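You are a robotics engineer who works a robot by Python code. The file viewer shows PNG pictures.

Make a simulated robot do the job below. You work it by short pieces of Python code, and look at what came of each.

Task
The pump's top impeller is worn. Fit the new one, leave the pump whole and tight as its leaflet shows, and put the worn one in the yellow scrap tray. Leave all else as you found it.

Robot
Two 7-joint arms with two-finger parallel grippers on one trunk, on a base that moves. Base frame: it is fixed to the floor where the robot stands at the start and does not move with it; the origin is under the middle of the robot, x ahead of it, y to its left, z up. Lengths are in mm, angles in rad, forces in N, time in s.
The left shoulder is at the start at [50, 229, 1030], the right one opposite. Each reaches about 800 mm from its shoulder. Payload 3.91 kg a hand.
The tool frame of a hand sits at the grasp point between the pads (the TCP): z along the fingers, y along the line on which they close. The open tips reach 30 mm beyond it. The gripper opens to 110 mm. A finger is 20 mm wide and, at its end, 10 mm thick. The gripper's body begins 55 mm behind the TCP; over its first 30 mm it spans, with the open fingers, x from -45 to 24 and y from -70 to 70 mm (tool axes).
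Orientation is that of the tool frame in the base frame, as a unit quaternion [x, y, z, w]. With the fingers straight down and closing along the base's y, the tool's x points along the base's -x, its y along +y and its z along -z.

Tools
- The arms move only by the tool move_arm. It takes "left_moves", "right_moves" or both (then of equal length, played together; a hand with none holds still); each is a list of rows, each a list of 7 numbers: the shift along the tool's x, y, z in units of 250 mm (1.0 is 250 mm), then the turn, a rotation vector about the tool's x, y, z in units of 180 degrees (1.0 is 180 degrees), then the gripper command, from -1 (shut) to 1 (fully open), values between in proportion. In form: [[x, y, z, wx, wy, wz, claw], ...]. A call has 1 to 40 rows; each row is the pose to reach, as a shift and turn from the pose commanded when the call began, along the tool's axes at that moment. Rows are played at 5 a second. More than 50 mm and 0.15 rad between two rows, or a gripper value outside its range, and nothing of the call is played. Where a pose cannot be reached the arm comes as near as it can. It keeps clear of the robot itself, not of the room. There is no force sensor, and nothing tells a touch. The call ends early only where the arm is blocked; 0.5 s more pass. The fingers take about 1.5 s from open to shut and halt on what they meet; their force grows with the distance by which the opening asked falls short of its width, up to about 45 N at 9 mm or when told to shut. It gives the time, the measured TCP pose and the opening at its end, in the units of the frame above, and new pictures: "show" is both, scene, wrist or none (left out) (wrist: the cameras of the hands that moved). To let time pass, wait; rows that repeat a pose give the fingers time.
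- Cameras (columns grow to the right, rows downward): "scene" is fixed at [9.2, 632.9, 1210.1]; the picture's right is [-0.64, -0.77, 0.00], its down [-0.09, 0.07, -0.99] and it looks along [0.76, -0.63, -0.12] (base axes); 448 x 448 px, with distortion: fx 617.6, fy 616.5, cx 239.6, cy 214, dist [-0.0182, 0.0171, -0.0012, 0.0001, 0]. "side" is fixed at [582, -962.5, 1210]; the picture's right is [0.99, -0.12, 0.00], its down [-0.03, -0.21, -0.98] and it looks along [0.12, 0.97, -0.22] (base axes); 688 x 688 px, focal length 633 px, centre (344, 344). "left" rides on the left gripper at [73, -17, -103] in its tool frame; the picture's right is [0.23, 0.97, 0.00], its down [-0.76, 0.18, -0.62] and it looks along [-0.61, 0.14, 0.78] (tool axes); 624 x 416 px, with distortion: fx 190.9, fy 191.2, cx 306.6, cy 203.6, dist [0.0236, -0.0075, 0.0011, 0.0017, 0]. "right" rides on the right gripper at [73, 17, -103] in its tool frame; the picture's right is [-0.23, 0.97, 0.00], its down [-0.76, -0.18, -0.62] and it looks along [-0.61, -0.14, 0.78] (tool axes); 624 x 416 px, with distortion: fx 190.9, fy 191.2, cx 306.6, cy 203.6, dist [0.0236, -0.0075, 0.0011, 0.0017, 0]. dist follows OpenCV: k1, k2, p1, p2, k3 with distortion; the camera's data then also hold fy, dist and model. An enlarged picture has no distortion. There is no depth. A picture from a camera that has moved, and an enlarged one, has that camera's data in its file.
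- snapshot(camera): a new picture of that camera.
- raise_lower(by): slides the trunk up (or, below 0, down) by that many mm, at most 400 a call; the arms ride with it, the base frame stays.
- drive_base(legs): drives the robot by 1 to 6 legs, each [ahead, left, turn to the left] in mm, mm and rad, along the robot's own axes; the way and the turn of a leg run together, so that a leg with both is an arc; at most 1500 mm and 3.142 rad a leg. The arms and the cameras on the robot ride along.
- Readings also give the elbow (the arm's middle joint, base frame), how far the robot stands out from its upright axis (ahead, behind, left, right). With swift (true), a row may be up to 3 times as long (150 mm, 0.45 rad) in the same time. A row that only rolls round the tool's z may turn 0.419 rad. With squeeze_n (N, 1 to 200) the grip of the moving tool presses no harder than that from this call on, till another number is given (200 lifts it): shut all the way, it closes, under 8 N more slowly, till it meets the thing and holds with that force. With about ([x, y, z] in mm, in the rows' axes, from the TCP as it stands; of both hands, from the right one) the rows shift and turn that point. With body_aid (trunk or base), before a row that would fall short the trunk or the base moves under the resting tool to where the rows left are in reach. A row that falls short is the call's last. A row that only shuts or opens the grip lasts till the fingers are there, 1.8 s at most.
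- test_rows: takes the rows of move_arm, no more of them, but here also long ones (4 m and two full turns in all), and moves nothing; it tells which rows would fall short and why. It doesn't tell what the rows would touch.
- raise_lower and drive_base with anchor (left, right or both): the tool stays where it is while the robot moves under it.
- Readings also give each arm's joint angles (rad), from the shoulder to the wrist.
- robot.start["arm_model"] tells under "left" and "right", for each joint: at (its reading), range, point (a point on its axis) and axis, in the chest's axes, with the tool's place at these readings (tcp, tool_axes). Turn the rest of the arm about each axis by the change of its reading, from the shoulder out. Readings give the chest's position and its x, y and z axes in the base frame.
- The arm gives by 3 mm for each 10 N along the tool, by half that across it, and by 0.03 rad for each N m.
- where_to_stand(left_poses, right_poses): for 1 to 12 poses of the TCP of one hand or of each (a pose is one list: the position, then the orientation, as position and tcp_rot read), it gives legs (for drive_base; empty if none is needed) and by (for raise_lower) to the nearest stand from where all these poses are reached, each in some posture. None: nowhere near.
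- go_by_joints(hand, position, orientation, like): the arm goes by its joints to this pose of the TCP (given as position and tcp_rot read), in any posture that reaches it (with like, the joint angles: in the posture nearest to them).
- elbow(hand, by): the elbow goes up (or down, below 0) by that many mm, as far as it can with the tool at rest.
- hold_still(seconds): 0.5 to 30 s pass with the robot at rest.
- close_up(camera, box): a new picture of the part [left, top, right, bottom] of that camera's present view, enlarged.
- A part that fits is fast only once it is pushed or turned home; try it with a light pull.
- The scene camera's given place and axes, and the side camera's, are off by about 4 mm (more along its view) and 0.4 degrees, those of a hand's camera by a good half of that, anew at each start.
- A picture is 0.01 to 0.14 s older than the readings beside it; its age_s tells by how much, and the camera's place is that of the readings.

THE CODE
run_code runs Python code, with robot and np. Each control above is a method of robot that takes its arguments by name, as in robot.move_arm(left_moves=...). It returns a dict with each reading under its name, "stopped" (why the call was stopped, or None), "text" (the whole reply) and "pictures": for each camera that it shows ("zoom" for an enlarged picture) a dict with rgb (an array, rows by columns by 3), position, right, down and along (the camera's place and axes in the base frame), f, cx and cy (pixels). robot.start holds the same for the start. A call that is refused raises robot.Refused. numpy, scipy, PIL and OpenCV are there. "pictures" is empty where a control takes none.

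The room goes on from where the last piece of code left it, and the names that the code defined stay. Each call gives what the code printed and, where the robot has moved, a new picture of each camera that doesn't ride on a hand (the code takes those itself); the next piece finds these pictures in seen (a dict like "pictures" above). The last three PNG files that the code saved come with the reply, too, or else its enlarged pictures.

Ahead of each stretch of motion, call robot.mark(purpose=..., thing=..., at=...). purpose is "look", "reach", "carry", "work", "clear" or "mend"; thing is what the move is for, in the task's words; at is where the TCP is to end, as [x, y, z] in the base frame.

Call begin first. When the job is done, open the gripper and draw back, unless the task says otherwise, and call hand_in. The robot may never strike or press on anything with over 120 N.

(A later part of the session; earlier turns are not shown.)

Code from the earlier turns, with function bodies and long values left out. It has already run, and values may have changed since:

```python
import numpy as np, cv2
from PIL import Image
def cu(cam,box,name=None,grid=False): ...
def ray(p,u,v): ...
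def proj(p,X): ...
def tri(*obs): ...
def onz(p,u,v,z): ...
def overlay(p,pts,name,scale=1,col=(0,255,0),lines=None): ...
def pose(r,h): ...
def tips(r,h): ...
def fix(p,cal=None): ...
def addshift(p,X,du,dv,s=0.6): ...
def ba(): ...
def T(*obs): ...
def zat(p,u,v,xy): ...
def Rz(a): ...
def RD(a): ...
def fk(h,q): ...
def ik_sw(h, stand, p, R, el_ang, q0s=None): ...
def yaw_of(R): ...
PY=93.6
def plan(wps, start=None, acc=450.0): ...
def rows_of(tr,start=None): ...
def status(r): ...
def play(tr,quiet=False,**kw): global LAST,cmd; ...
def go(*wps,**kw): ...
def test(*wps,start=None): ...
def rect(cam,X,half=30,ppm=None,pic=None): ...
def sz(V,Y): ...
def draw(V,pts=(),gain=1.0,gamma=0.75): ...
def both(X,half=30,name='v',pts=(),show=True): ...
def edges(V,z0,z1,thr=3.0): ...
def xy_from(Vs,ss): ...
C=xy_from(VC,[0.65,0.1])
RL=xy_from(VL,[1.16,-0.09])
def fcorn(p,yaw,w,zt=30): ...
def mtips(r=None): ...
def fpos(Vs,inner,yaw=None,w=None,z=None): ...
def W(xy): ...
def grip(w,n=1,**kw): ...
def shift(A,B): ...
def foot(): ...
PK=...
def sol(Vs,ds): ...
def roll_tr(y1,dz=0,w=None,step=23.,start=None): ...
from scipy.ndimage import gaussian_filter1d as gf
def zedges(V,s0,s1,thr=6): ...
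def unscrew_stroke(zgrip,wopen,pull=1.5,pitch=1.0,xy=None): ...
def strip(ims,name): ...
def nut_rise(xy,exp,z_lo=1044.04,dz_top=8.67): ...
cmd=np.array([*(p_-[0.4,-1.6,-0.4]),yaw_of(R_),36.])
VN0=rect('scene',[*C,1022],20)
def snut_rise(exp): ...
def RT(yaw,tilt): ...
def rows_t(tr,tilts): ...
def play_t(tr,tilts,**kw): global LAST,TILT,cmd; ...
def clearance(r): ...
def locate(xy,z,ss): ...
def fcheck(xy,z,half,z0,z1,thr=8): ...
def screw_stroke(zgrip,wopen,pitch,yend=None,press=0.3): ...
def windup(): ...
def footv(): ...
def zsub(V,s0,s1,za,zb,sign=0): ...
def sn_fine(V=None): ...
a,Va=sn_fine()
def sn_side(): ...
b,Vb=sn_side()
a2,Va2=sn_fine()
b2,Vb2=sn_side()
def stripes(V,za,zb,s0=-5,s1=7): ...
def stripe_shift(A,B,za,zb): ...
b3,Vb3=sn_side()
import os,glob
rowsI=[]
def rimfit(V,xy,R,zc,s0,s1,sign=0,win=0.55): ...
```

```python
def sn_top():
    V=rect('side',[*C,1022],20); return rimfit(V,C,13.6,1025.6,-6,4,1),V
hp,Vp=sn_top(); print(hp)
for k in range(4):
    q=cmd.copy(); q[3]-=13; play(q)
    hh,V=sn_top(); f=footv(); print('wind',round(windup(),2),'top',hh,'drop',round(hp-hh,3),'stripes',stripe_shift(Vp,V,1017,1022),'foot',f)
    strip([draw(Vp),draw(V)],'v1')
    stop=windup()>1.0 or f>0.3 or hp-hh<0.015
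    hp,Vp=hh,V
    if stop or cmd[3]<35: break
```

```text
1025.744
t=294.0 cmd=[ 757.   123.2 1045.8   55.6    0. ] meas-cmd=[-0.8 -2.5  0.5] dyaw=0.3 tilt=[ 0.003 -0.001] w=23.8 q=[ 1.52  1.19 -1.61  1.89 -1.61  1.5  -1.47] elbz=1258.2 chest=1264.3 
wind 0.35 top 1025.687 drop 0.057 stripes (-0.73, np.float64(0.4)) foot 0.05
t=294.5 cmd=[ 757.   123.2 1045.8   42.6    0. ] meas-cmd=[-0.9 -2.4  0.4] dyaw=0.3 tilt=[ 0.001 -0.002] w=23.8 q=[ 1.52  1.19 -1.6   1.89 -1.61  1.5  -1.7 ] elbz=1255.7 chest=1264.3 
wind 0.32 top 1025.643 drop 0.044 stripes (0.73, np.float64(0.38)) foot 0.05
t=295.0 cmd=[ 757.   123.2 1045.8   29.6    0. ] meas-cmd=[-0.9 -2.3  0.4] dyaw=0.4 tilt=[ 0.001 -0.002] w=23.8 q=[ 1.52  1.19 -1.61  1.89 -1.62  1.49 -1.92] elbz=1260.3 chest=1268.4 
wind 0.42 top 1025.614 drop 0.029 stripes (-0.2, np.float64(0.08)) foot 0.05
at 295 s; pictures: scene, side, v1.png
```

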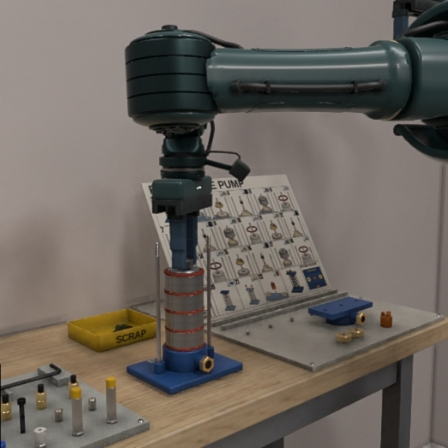

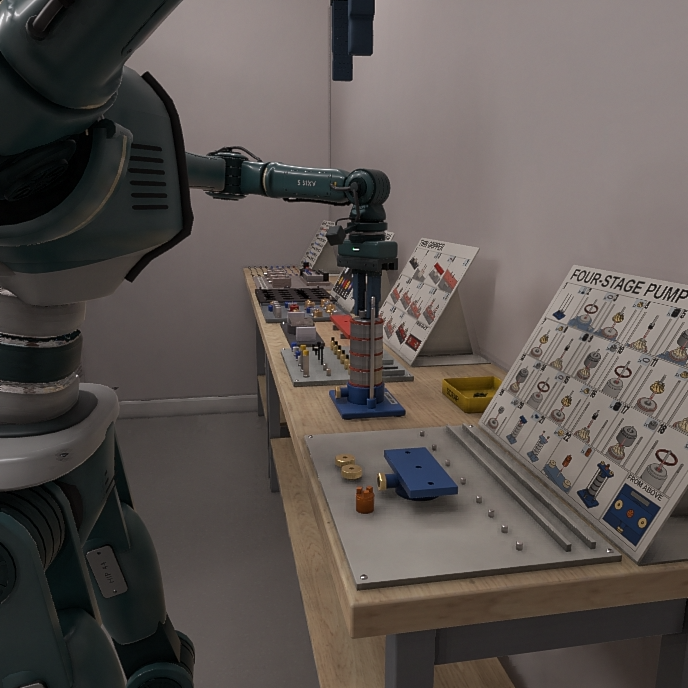

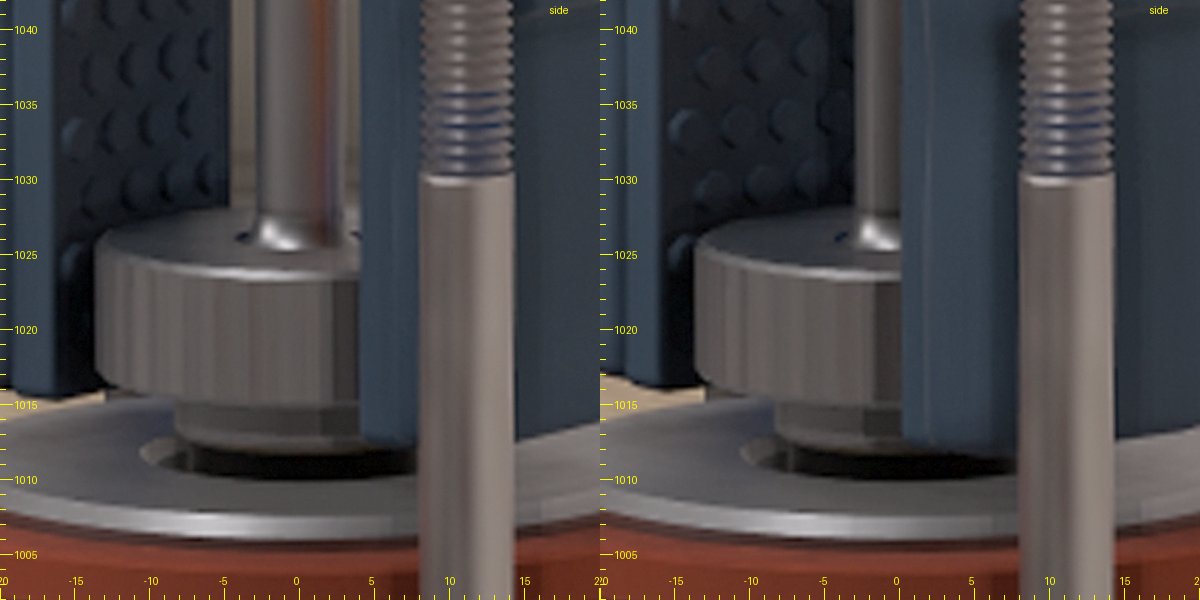

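```python
for k in range(3):
    q=cmd.copy(); q[3]-=[23,13,13][k]; play(q)
    V=rect('scene',[*C,1022],20); f=footv()
    print('wind',round(windup(),2),'top',rimfit(V,C,13.6,1025.5,-2,8,1),'orig',rimfit(VN0,C,13.6,1025.7,-2,8,1),'foot',f, edges(V,1016,1021,3))
    if windup()>1.2 or f>0.3: break
strip([draw(VN0),draw(V)],'v1')
```

```text
t=295.7 cmd=[ 757.   123.2 1045.8    6.6    0. ] meas-cmd=[-1.  -2.1  0.3] dyaw=0.5 tilt=[ 0.002 -0.002] w=23.8 q=[ 1.51  1.19 -1.6   1.89 -1.62  1.5  -2.32] elbz=1257.1 chest=1268.3 
wind 0.51 top 1025.548 orig 1025.89 foot 0.05 [(-5.21, 3), (-4.72, 4), (-2.81, 20), (-2.04, 3), (-1.38, 40), (-0.8, 4), (-0.21, 4), (0.35, 3), (1.0, 19), (2.08, 4), (2.95, 4), (3.52, 9), (4.37, 3), (5.03, 3), (5.63, 16), (6.07, 4), (6.43, 5), (7.27, 3), (7.78, 21), (8.53, 3), (9.42, 3), (10.15, 3), (10.53, 3), (10.86, 3), (13.5, 51), (14.81, 9), (16.24, 21), (18.78, 7), (19.12, 4), (19.47, 10)]
t=296.8 cmd=[ 757.   123.2 1045.8   -6.4    0. ] meas-cmd=[ 0.  -1.5 -0.7] dyaw=0.2 tilt=[-0.    -0.002] w=23.8 q=[ 1.5   1.19 -1.59  1.89 -1.62  1.5  -2.55] elbz=1258.6 chest=1266.9 
wind 0.21 top 1025.508 orig 1025.89 foot 0.05 [(-9.66, 5), (-9.14, 6), (-6.61, 26), (-5.24, 17), (-4.59, 22), (-2.77, 3), (-2.27, 4), (-1.87, 3), (0.15, 17), (1.28, 5), (2.06, 4), (2.62, 10), (4.79, 9), (5.58, 6), (6.41, 4), (7.0, 12), (7.89, 4), (9.07, 11), (9.65, 4), (10.69, 14), (11.14, 14), (11.63, 7), (12.16, 6), (12.92, 11), (13.51, 23), (14.65, 12), (16.09, 18), (18.97, 8), (19.38, 6)]
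t=297.4 cmd=[ 757.   123.2 1045.8  -19.4    0. ] meas-cmd=[ 0.  -1.3 -0.7] dyaw=0.9 tilt=[-0.001 -0.004] w=24.1 q=[ 1.5   1.19 -1.58  1.89 -1.62  1.5  -2.77] elbz=1258.6 chest=1267.0 
wind 0.87 top 1025.47 orig 1025.89 foot 0.05 [(-12.87, 3), (-9.57, 23), (-8.91, 7), (-8.15, 18), (-7.61, 6), (-7.04, 25), (-6.36, 3), (-4.95, 3), (-3.48, 3), (-2.73, 3), (-2.15, 5), (-1.77, 3), (-0.82, 4), (-0.1, 17), (0.31, 3), (1.02, 5), (1.65, 4), (2.29, 13), (4.35, 5), (4.89, 3), (5.45, 7), (6.3, 3), (6.78, 16), (7.79, 7), (8.85, 10), (9.45, 6), (10.52, 16), (10.98, 18), (11.42, 6), (12.05, 12), (13.35, 11), (14.0, 11), (15.24, 17), (18.3, 7), (18.71, 8)]
at 297 s; pictures: scene, side, v1.png
```

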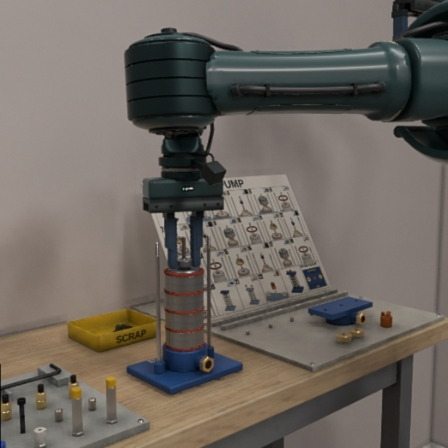

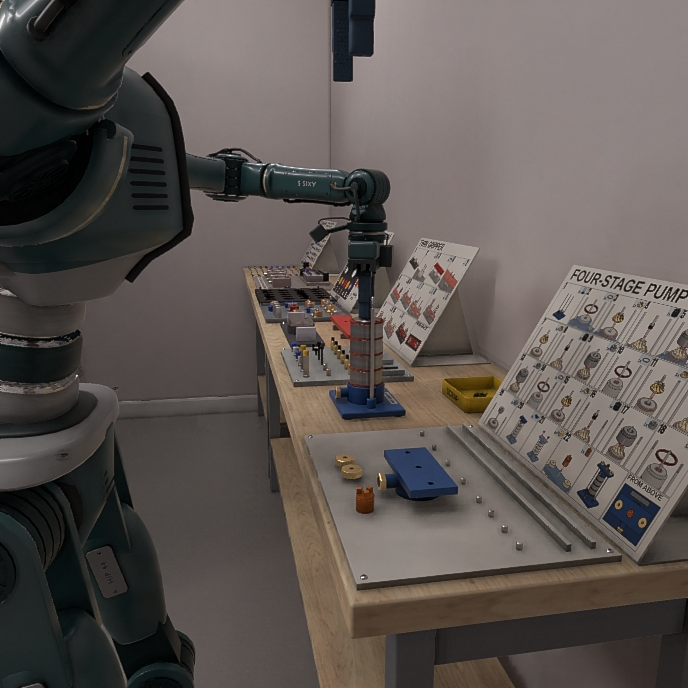

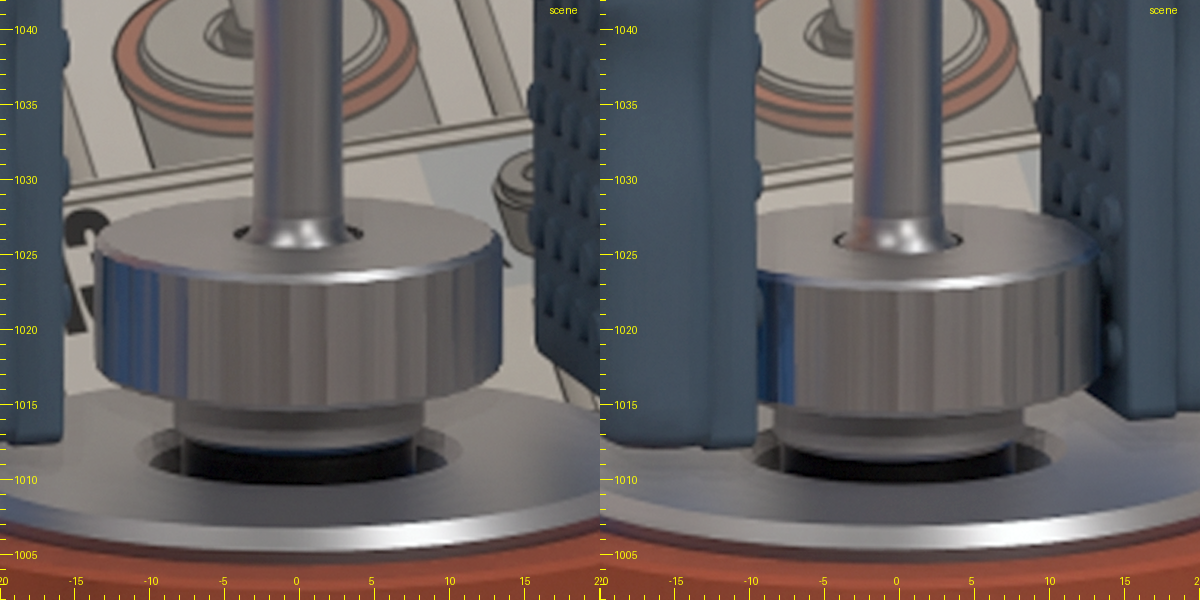

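```python
Vp=V
q=cmd.copy(); q[3]-=7; play(q)
V=rect('scene',[*C,1022],20); f=footv()
print('wind',round(windup(),2),'top',rimfit(V,C,13.6,1025.5,-2,8,1),'foot',f, edges(V,1016,1021,8))
strip([draw(Vp),draw(V)],'v1')
```

```text
t=297.9 cmd=[ 757.   123.2 1045.8  -26.4    0. ] meas-cmd=[ 0.  -1.3 -0.7] dyaw=0.9 tilt=[0. 0.] w=24.1 q=[ 1.5   1.19 -1.58  1.89 -1.62  1.5  -2.89] elbz=1257.5 chest=1267.0 
wind 0.86 top 1025.443 foot 0.05 [(-11.25, 26), (-9.81, 21), (-8.45, 20), (0.6, 13), (3.09, 8), (5.22, 10), (7.45, 13), (9.32, 10), (9.92, 12), (10.99, 19), (11.39, 11), (11.8, 19), (13.37, 8), (14.39, 14)]
at 298 s; pictures: scene, side, v1.png
```

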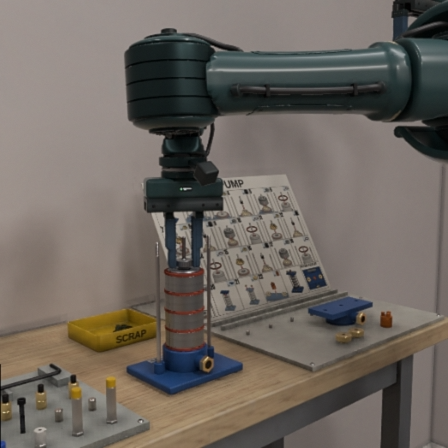

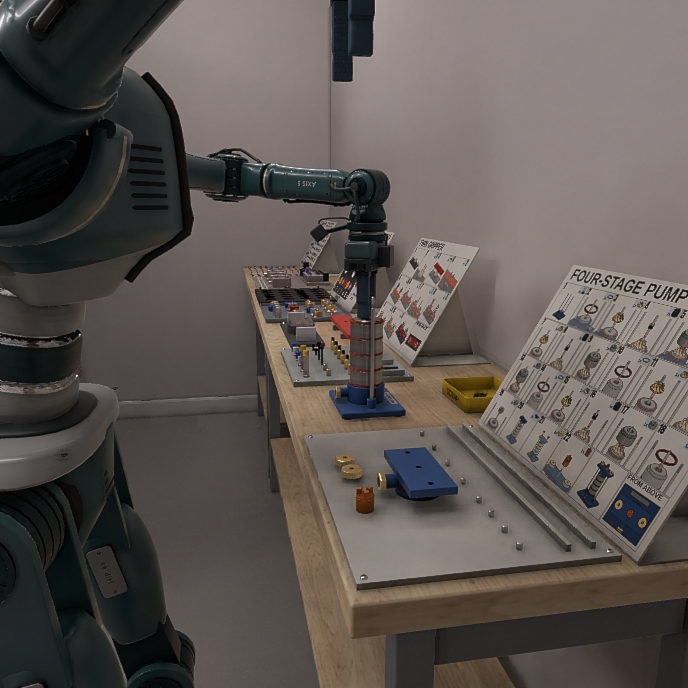

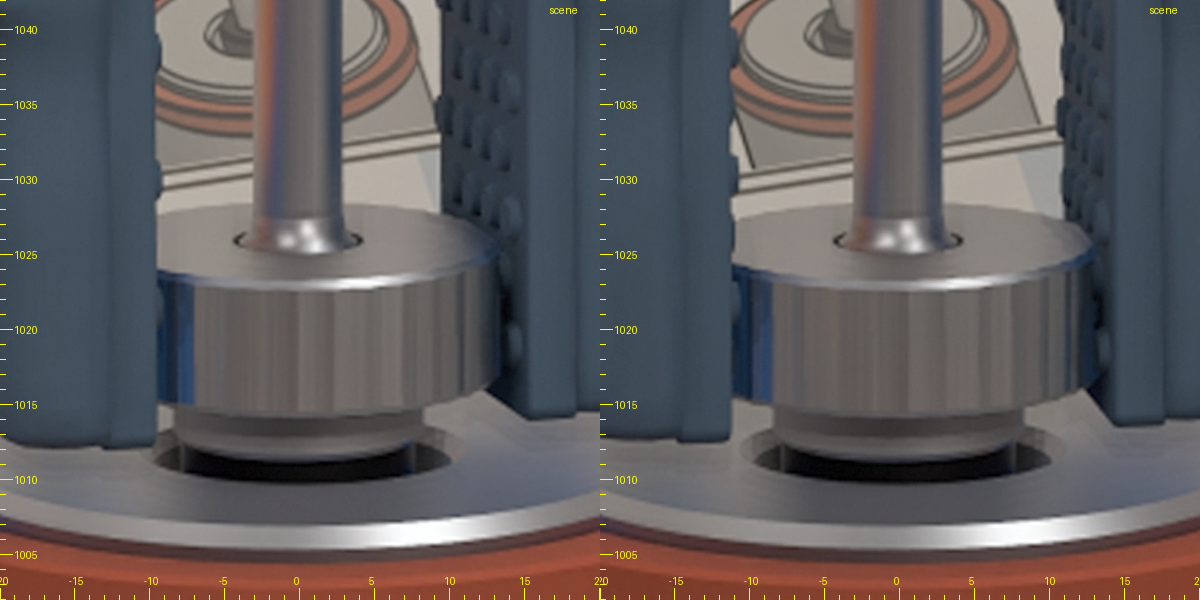

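```python
CV=locate(PK['cover'],889.7,[2.4,2.0]); print(CV, locate(PK['cover'],889.7,[-11.7,-28.0]), locate(PK['cover'],889.7,[18.3,30.0]))
robot.mark(purpose='clear',thing='shaft nut',at=[*C,1110])
grip(36,quiet=True)
robot.mark(purpose='reach',thing='pump cover',at=[*CV,914.5])
wps=[(None,None,1075,-22,None,100),(None,None,1116,-15,None,180,15),(755,-40,1110,50,60,230,45),(CV[0],CV[1]+3.0,960,PY,68,230,20),(None,None,930,None,None,110),(None,None,915.3,None,66,45)]
test(*wps); r=go(*wps)
Vs=fcheck(CV,895,50,915,925)
V=rect('scene',[*C,1022],20); print('top',rimfit(V,C,13.6,1025.5,-2,8,1)); draw(rect('scene',[*C,1015],40)).save('v2.png')
```

```text
[ 766.3  -244.58] [ 763.3  -196.47] [ 769.29 -292.54]
20 every row is in reach
t=304.3 cmd=[ 766.3 -241.6  915.3   93.6   66. ] meas-cmd=[-1.6 -1.5  0.6] dyaw=0.1 tilt=[-0.006 -0.003] w=66.6 q=[ 1.31  0.11 -1.75  1.4  -1.79  1.33 -0.17] elbz=1182.5 chest=1264.3 
side [(-30.94, 62), (16.24, 9), (27.8, 62), (34.64, 8), (47.64, 30)] expect [-45.18 -30.05  28.47  44.69]
scene [(-41.51, 11), (-37.68, 10), (-30.78, 13), (-18.9, 57), (-6.97, 15), (23.69, 61), (46.98, 47)] expect [-40.47 -20.56  21.6   41.79]
top 1025.435
at 304 s; pictures: scene, side, v1.png, v2.png
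```

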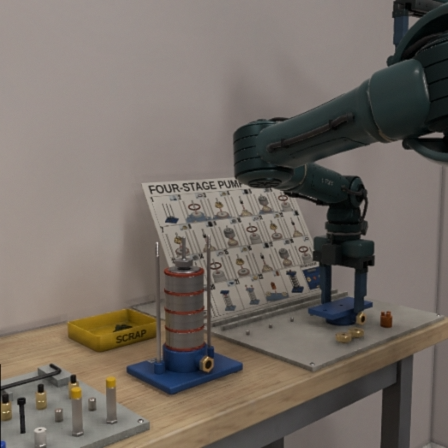

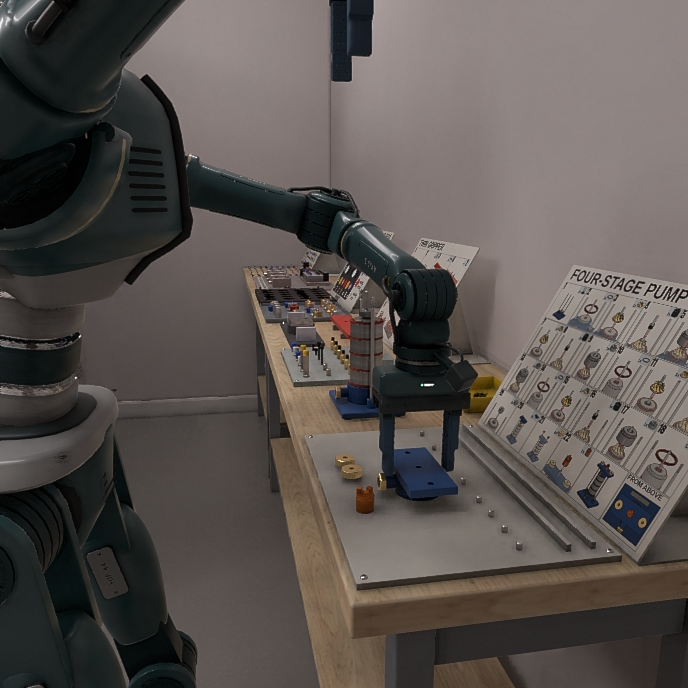

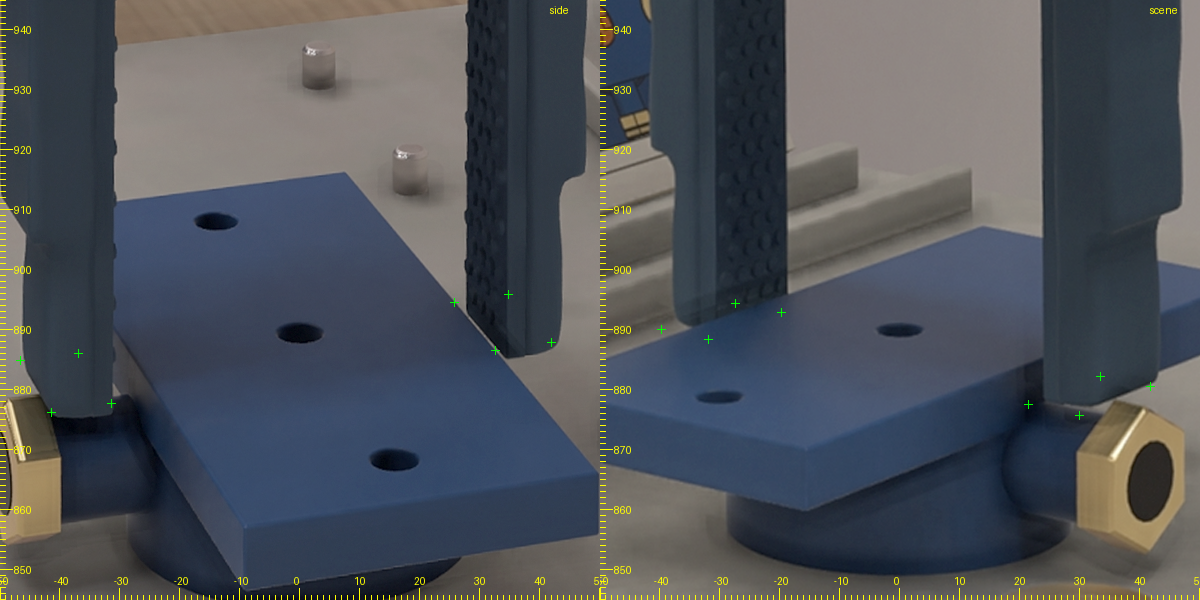

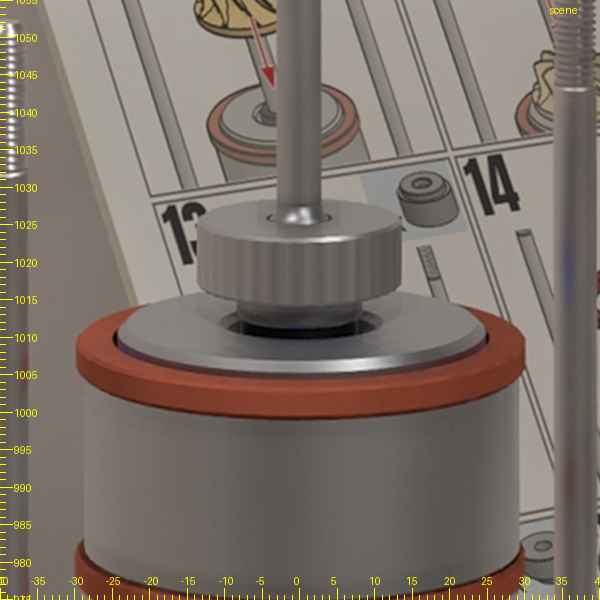

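```python
d=sol(Vs,[-0.8,1.9]); print(d)
robot.mark(purpose='carry',thing='pump cover',at=[*C,1066])
q=cmd.copy(); q[:2]-=0.68*d; q[2]=914.2; q[4]=64; q2=q.copy(); q2[4]=0; play(np.array([q,q2]))
r=play(plan([(None,None,925,None,None,40),(None,None,970,None,None,130,20),(762,-70,1146,None,None,190,45),(757.6,123.0,1143,None,None,170,12),(None,None,1120,None,None,70),(None,None,1101,None,None,40)],acc=300))
Vs=both([*C,1060],50,'v1')
for V in Vs: print(V['cam'],edges(V,1046,1050,8))
```

```text
[-1.21254546 -1.50367186]
t=305.3 cmd=[ 767.1 -240.6  914.2   93.6    0. ] meas-cmd=[-1.7 -2.2  0.7] dyaw=0.2 tilt=[-0.004 -0.002] w=58.2 q=[ 1.31  0.11 -1.75  1.4  -1.79  1.32 -0.17] elbz=1182.2 chest=1264.3 
t=309.8 cmd=[ 757.6  123.  1101.    93.6    0. ] meas-cmd=[-0.2 -0.5  0.2] dyaw=-0.0 tilt=[0.001 0.004] w=58.2 q=[ 1.55  1.19 -1.48  1.9  -1.56  1.64 -0.81] elbz=1270.1 chest=1271.2 
side [(-43.29, 10), (-42.3, 20), (-34.92, 16), (-34.48, 16), (-29.75, 50), (8.15, 33), (13.88, 13), (27.69, 11), (34.65, 12), (43.08, 14), (44.19, 15), (45.72, 10)]
scene [(-42.1, 11), (-36.81, 8), (-32.25, 15), (-31.9, 15), (-30.61, 63), (18.09, 51), (22.4, 10), (23.03, 14), (23.6, 20), (26.24, 21), (36.2, 13), (39.35, 20), (40.62, 18), (47.66, 14), (48.36, 8), (49.06, 9)]
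at 310 s; pictures: scene, side, v1.png
```

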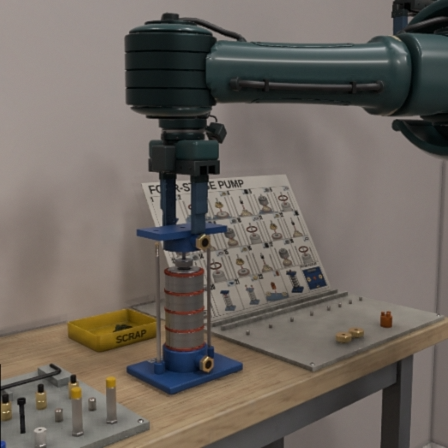

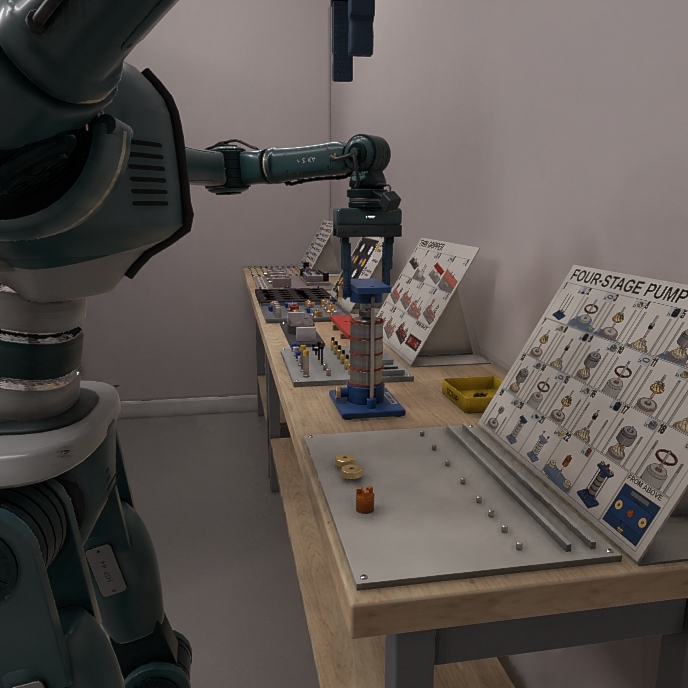

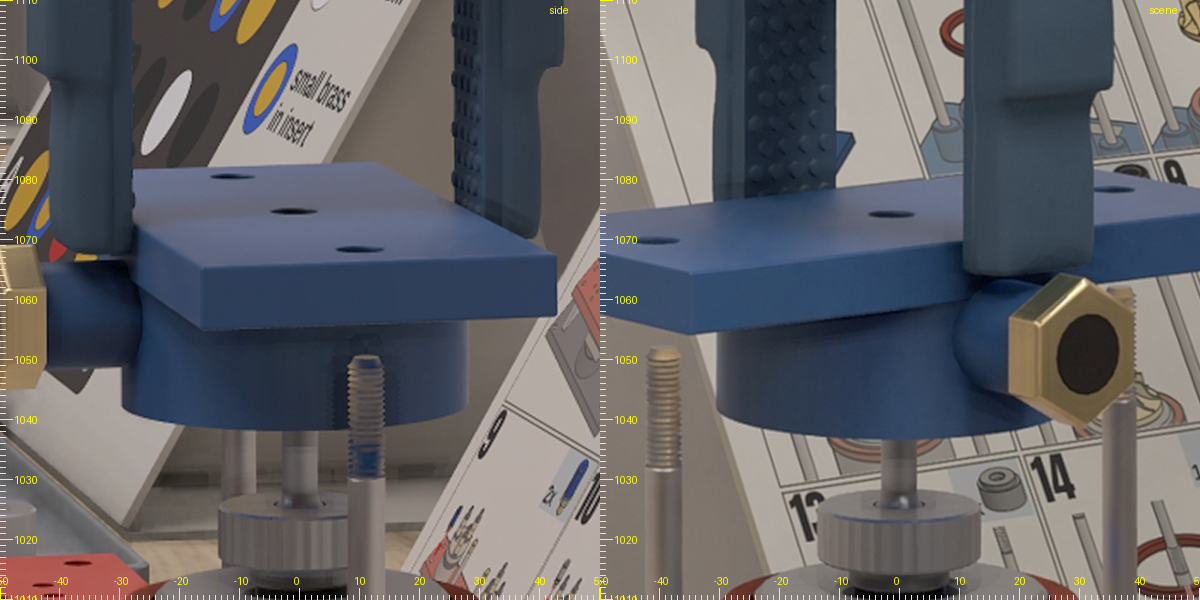

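```python
d=sol(Vs,[-1.05,-1.3]); print(d)
r=go((*(cmd[:2]-0.68*d),1097.5,None,None,12))
Vs=both([*C,1060],42,'v1')
for V in Vs: print(V['cam'],edges(V,1042,1046,8))
print(zedges(Vs[0],-1,1,8),zedges(Vs[1],-1,1,8))
```

```text
[-0.72639714  2.07429103]
t=310.8 cmd=[ 758.1  121.6 1097.5   93.6    0. ] meas-cmd=[-0.4 -0.2 -0.6] dyaw=-0.0 tilt=[0.001 0.004] w=58.2 q=[ 1.54  1.18 -1.49  1.89 -1.57  1.63 -0.8 ] elbz=1270.9 chest=1271.2 
side [(-41.34, 10), (-36.52, 9), (-28.63, 59), (8.14, 39), (13.99, 21), (28.97, 10), (29.42, 8), (32.22, 13), (32.93, 12), (33.46, 9), (34.19, 8)]
scene [(-36.57, 17), (-30.75, 15), (-30.35, 13), (-29.66, 62), (18.97, 55), (23.27, 8), (23.91, 13), (24.4, 23), (27.2, 12), (36.64, 10), (39.81, 12), (41.44, 11)]
[(1098.15, 29), (1097.45, -8), (1096.89, 15), (1096.33, -12), (1095.77, 8), (1094.09, -22), (1089.89, 34), (1089.19, -17), (1088.35, 23), (1087.65, -35), (1086.95, 23), (1086.39, -16), (1085.55, -20), (1079.39, 64), (1071.83, 50), (1070.85, -63), (1062.31, 18), (1051.81, 13), (1034.59, -16), (1032.21, -8), (1027.45, 14)] [(1079.95, 66), (1079.53, -72), (1078.97, 73), (1078.55, -55), (1076.73, 26), (1071.97, 32), (1071.55, 21), (1070.85, -46), (1065.67, 17), (1065.11, 12), (1055.31, 23), (1033.75, -10), (1031.09, -10), (1027.73, 8), (1024.93, -9), (1023.25, 12), (1022.69, -11)]
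at 311 s; pictures: scene, side, v1.png
```

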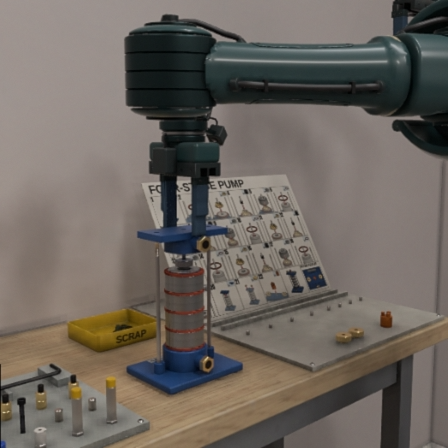

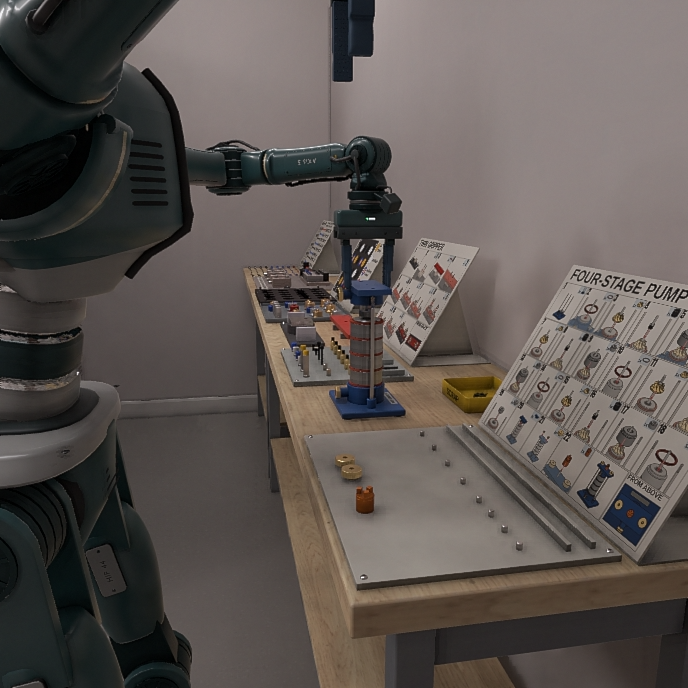

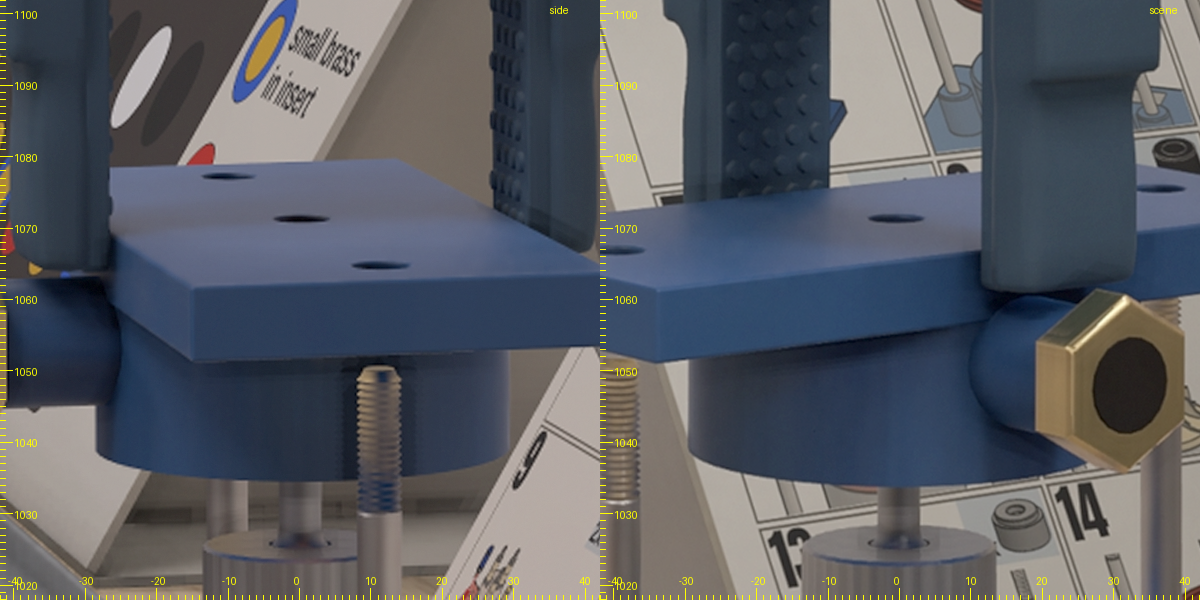

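```python
r=go((cmd[0]-0.1,cmd[1]-0.1,1089,None,None,12))
V=rect('side',[*C,1055],30); zt=zsub(V,-1,1,1060,1070,-1); print('hole front edge',zt,'expected',1070.85-8.5)
if abs(zt-(1070.85-8.5))<1.5:
    r=go((None,None,1073,None,None,25),(None,None,1064.3,None,None,10))
Vs=both([*C,1030],42,'v1'); foot()
for V in Vs: print(V['cam'],edges(V,1012,1015,8),zedges(V,-1,1,10))
```

```text
t=311.8 cmd=[ 758.   121.5 1089.    93.6    0. ] meas-cmd=[-0.7 -0.2 -0.4] dyaw=-0.0 tilt=[0.001 0.004] w=58.2 q=[ 1.52  1.18 -1.49  1.9  -1.58  1.61 -0.8 ] elbz=1268.8 chest=1271.2 
hole front edge 1062.787 expected 1062.35
t=313.5 cmd=[ 758.   121.5 1064.3   93.6    0. ] meas-cmd=[ 0.5 -1.   3.1] dyaw=0.1 tilt=[0.005 0.006] w=58.2 q=[ 1.48  1.18 -1.51  1.89 -1.61  1.56 -0.8 ] elbz=1260.7 chest=1271.4 
foot shift (s,z): [(0.02, 0.0, 1.0), (-0.05, -0.01, 0.998)]
side [(-27.97, 57), (5.81, 11), (8.05, 22), (8.75, 8), (11.85, 12), (14.32, 70), (29.94, 33), (31.61, 8), (32.52, 14), (33.27, 16), (34.23, 42)] [(1060.59, -18), (1060.31, -18), (1059.89, 35), (1059.19, 28), (1043.09, 11), (1040.71, -28), (1030.63, 15), (1019.99, 15), (1003.89, -11), (999.83, 13), (999.41, -40)]
scene [(-40.12, 9), (-37.53, 9), (-36.29, 45), (-28.88, 17), (19.49, 56), (19.92, 11), (24.42, 13), (24.89, 29), (27.72, 15), (37.04, 9), (40.3, 31)] [(1071.37, -51), (1069.13, -12), (1060.73, 32), (1060.03, 36), (1059.47, -26), (1058.63, 32), (1034.27, 10), (1024.47, 26), (1003.05, -25), (999.27, 23), (998.71, -27)]
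at 314 s; pictures: scene, side, v1.png
```

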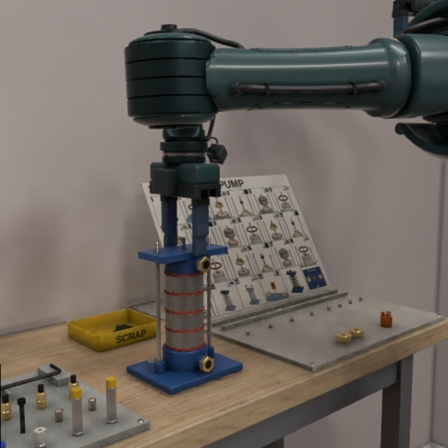

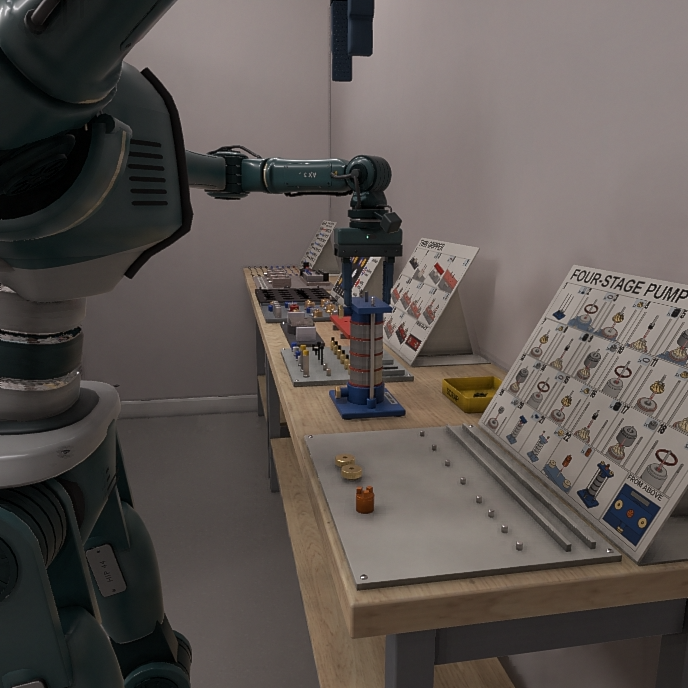

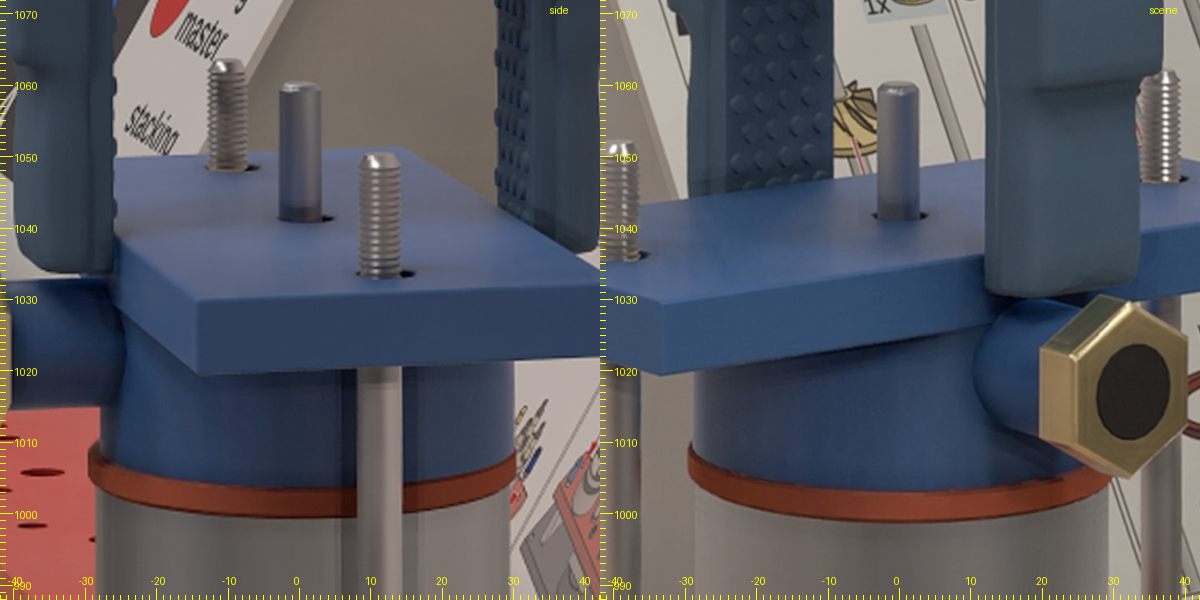

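```python
r=go((cmd[0]-1.0,cmd[1]+0.45,1067.0,None,None,8))
Vs=both([*C,1030],42,'v1')
for V in Vs: print(V['cam'],edges(V,1012,1015,12),edges(V,990,994,12),zedges(V,-1,1,10))
VP=both([686,-177,865],40,'v2')
```

```text
t=314.2 cmd=[ 757.   121.9 1067.    93.6    0. ] meas-cmd=[ 0.5 -0.8  1.9] dyaw=-0.0 tilt=[ 0.006 -0.003] w=58.2 q=[ 1.48  1.18 -1.51  1.89 -1.61  1.56 -0.81] elbz=1259.4 chest=1271.2 
side [(-28.42, 42), (8.05, 22), (11.85, 12), (14.32, 72), (29.55, 56), (30.09, 18), (32.52, 14), (33.28, 16), (34.23, 42)] [(-29.02, 34), (5.78, 20), (14.31, 28), (29.05, 72), (31.48, 17), (32.43, 16), (37.94, 20)] [(1060.59, -19), (1060.31, -18), (1059.89, 34), (1059.19, 28), (1040.99, -28), (1030.91, 17), (1020.55, 19), (1004.03, -10), (1000.11, 14), (999.69, -40)]
scene [(-36.29, 46), (-29.09, 15), (19.21, 51), (24.11, 12), (24.58, 28), (27.39, 16), (40.01, 25)] [(-36.23, 25), (29.01, 40), (33.14, 15), (33.8, 16), (34.75, 13), (39.42, 30)] [(1071.37, -51), (1069.13, -12), (1060.73, 33), (1060.03, 36), (1059.47, -25), (1058.77, 27), (1040.99, -11), (1034.13, 10), (1024.47, 25), (1002.91, -23), (999.13, 27), (998.57, -33)]
at 314 s; pictures: scene, side, v1.png, v2.png
```

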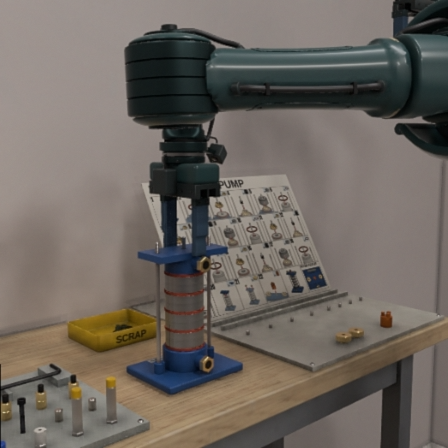

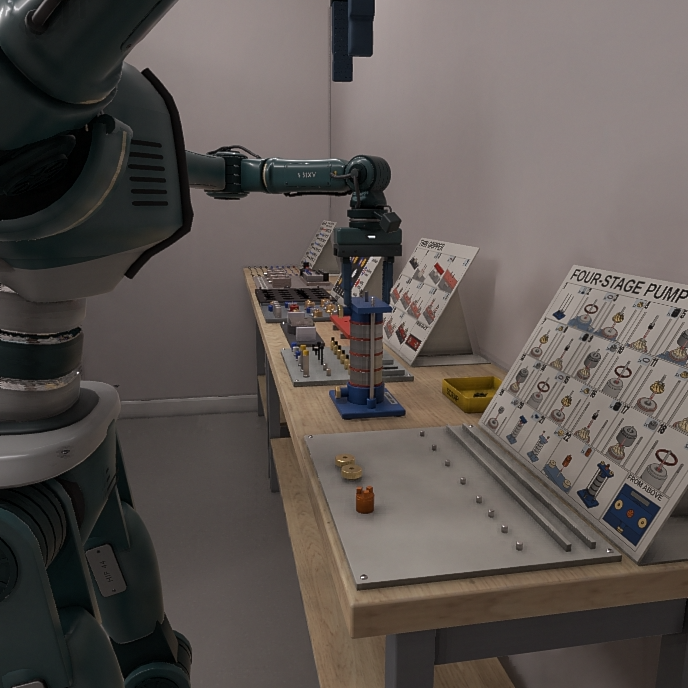

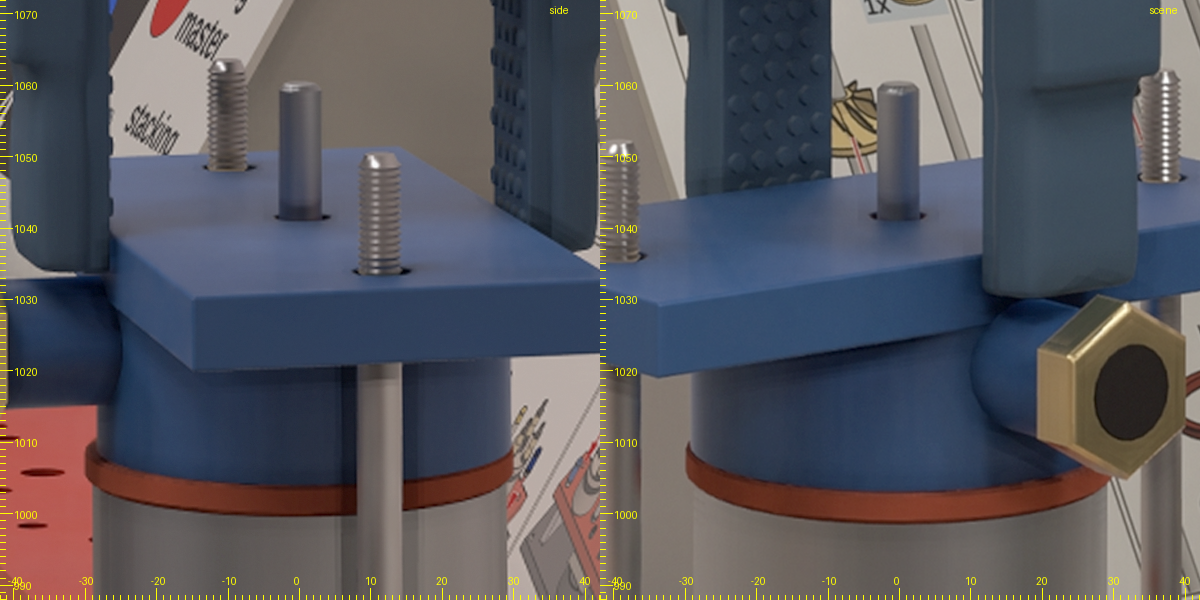

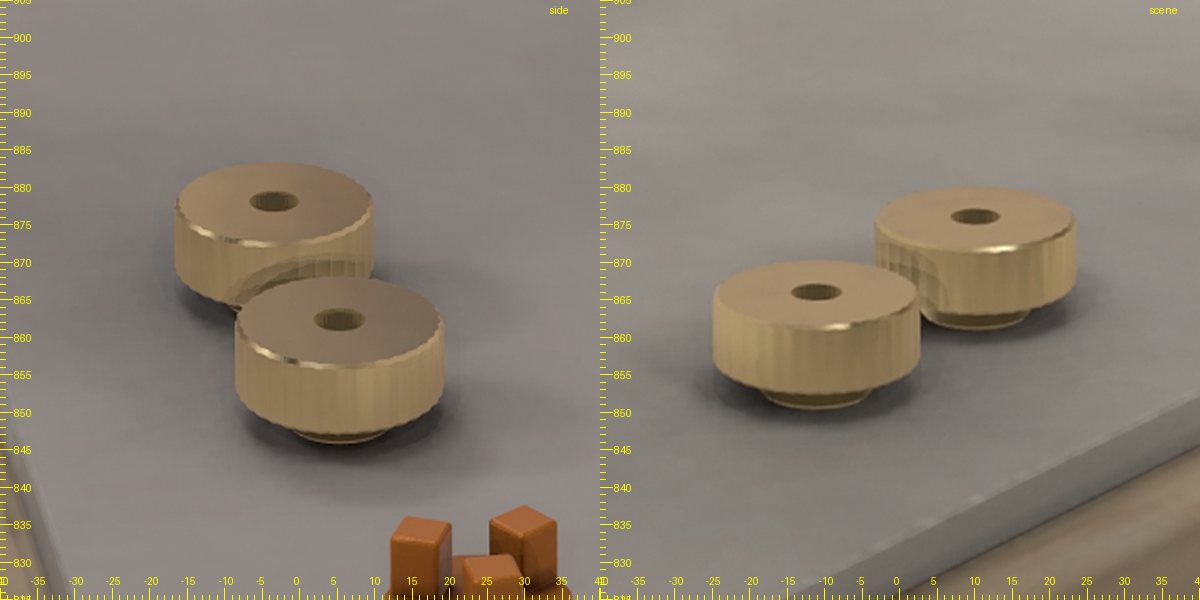

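```python
NL=locate((686,-177),865,[-3.45,-11.1]); NR=locate((686,-177),865,[5.3,10.05]); print(NL,NR)
robot.mark(purpose='clear',thing='pump cover',at=[*C,1110])
grip(64,quiet=True)
robot.mark(purpose='reach',thing='left thumb nut',at=[*NL,890])
r=go((None,None,1085,None,None,100),(None,None,1116,None,None,180,15),(728,-20,1110,None,45,230,45),(NL[0]-0.4,NL[1]+3.4,935,None,38,230,20),(None,None,902,None,None,110),(None,None,890.3,None,None,50))
Vs=fcheck(NL,875,35,876,882)
```

```text
[ 684.89 -158.58] [ 688.68 -196.15]
t=318.1 cmd=[ 684.5 -155.2  890.3   93.6   38. ] meas-cmd=[ 0.3 -2.3 -0.9] dyaw=0.1 tilt=[-0.     0.003] w=38.3 q=[ 1.18  0.43 -1.76  1.86 -2.03  1.35 -0.  ] elbz=1157.8 chest=1271.0 
side [(-32.25, 43), (-18.64, 35), (16.39, 31), (30.22, 35)] expect [-31.04 -17.89  17.31  31.36]
scene [(-27.74, 48), (-8.61, 66), (7.63, 11), (11.65, 59), (30.6, 48), (34.12, 15)] expect [-29.61  -9.71  10.09  30.18]
at 318 s; pictures: scene, side, v1.png
```

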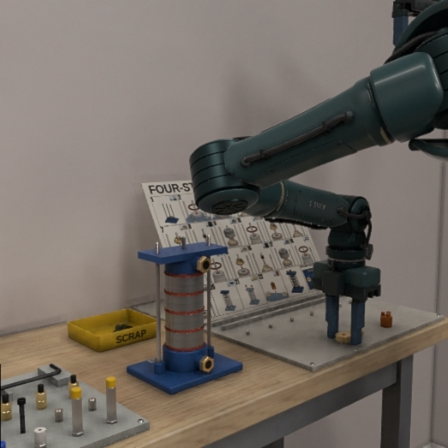

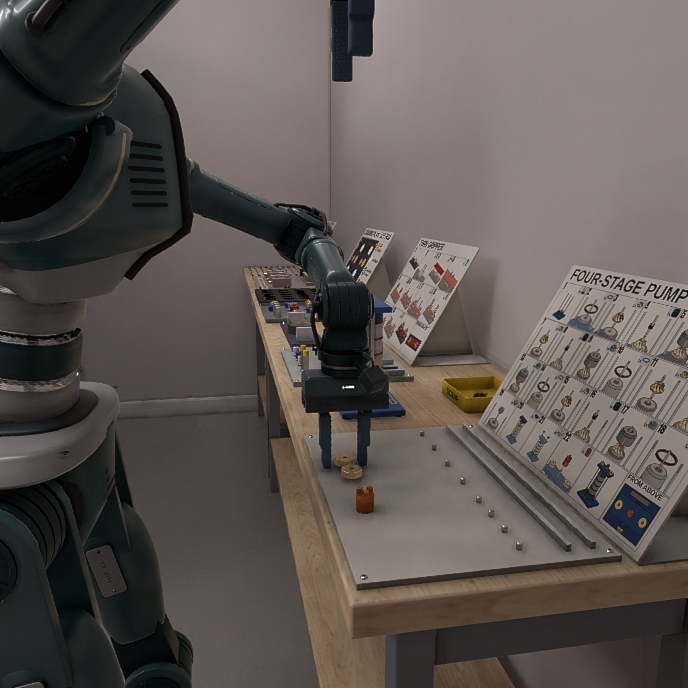

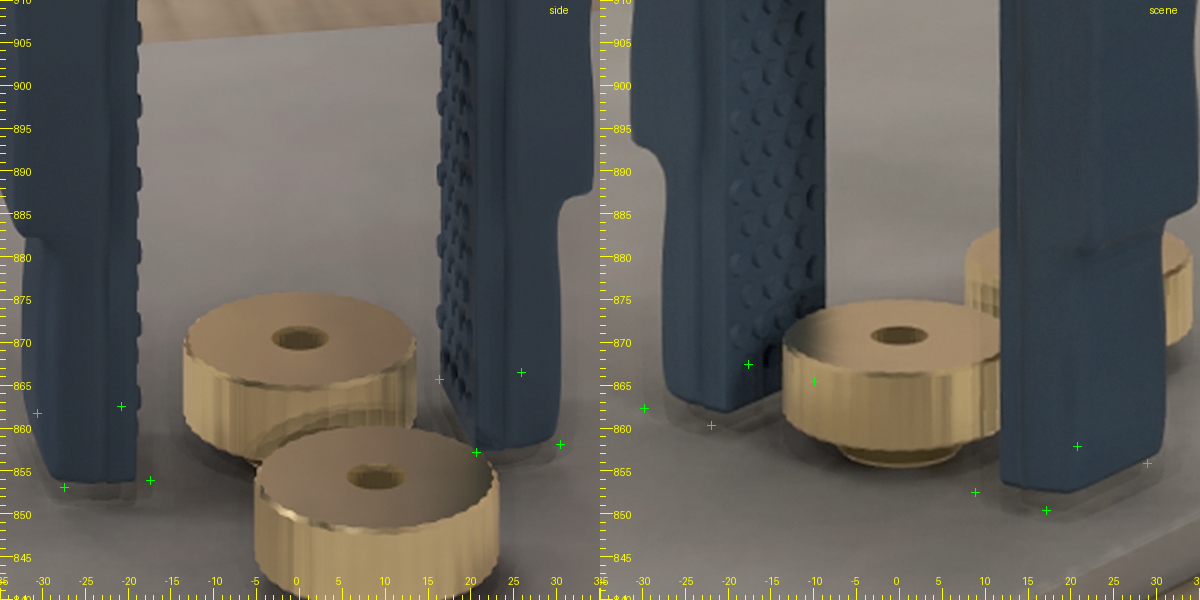

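```python
d=sol(Vs,[-0.85,1.3]); print(d)
robot.mark(purpose='carry',thing='left thumb nut',at=[*RL,1078])
q=cmd.copy(); q[:2]-=0.6*d; q2=q.copy(); q2[4]=0; play(np.array([q,q2]))
YLO,YHI=-11.4,303.6
wps=[(None,None,900,None,None,50),(None,None,945,None,None,150,20),(728,-20,1120,195,None,230,45),(754.5,170.6,1114,YHI,None,230,10),(None,None,1093,None,None,70)]
test(*wps); r=go(*wps)
Vs=both([*RL,1062],20,'v1')
for V in Vs: print(V['cam'],edges(V,1066,1070,12),edges(V,1050,1054,12))
```

```text
[-0.96850138 -0.86779615]
t=319.0 cmd=[ 685.1 -154.7  890.3   93.6    0. ] meas-cmd=[-0.7 -1.3  0.1] dyaw=0.1 tilt=[-0.     0.003] w=24.3 q=[ 1.18  0.43 -1.76  1.86 -2.02  1.35 -0.  ] elbz=1157.8 chest=1271.0 
30 every row is in reach
t=325.5 cmd=[ 754.5  170.6 1093.   303.6    0. ] meas-cmd=[-0.5 -0.9 -0.7] dyaw=-0.1 tilt=[0.001 0.002] w=24.3 q=[ 1.41  1.27 -1.34  1.84 -1.6   1.65  2.71] elbz=1256.9 chest=1272.6 
side [(-2.52, 16), (-1.27, 23), (-0.69, 16), (1.17, 18), (3.61, 18), (13.81, 61), (16.39, 13)] [(-19.52, 17), (-19.08, 17), (-18.92, 17), (-18.25, 18), (-12.58, 12), (-2.63, 61), (7.68, 15), (8.43, 13)]
scene [(-15.45, 16), (-13.2, 22), (-12.12, 37), (-11.24, 13), (-9.24, 12), (-7.24, 15), (-5.07, 12), (5.94, 14), (6.52, 15), (7.9, 34)] [(-2.56, 14), (2.52, 17), (7.7, 15), (12.63, 17), (13.91, 17), (17.09, 23), (18.2, 13)]
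at 325 s; pictures: scene, side, v1.png
```

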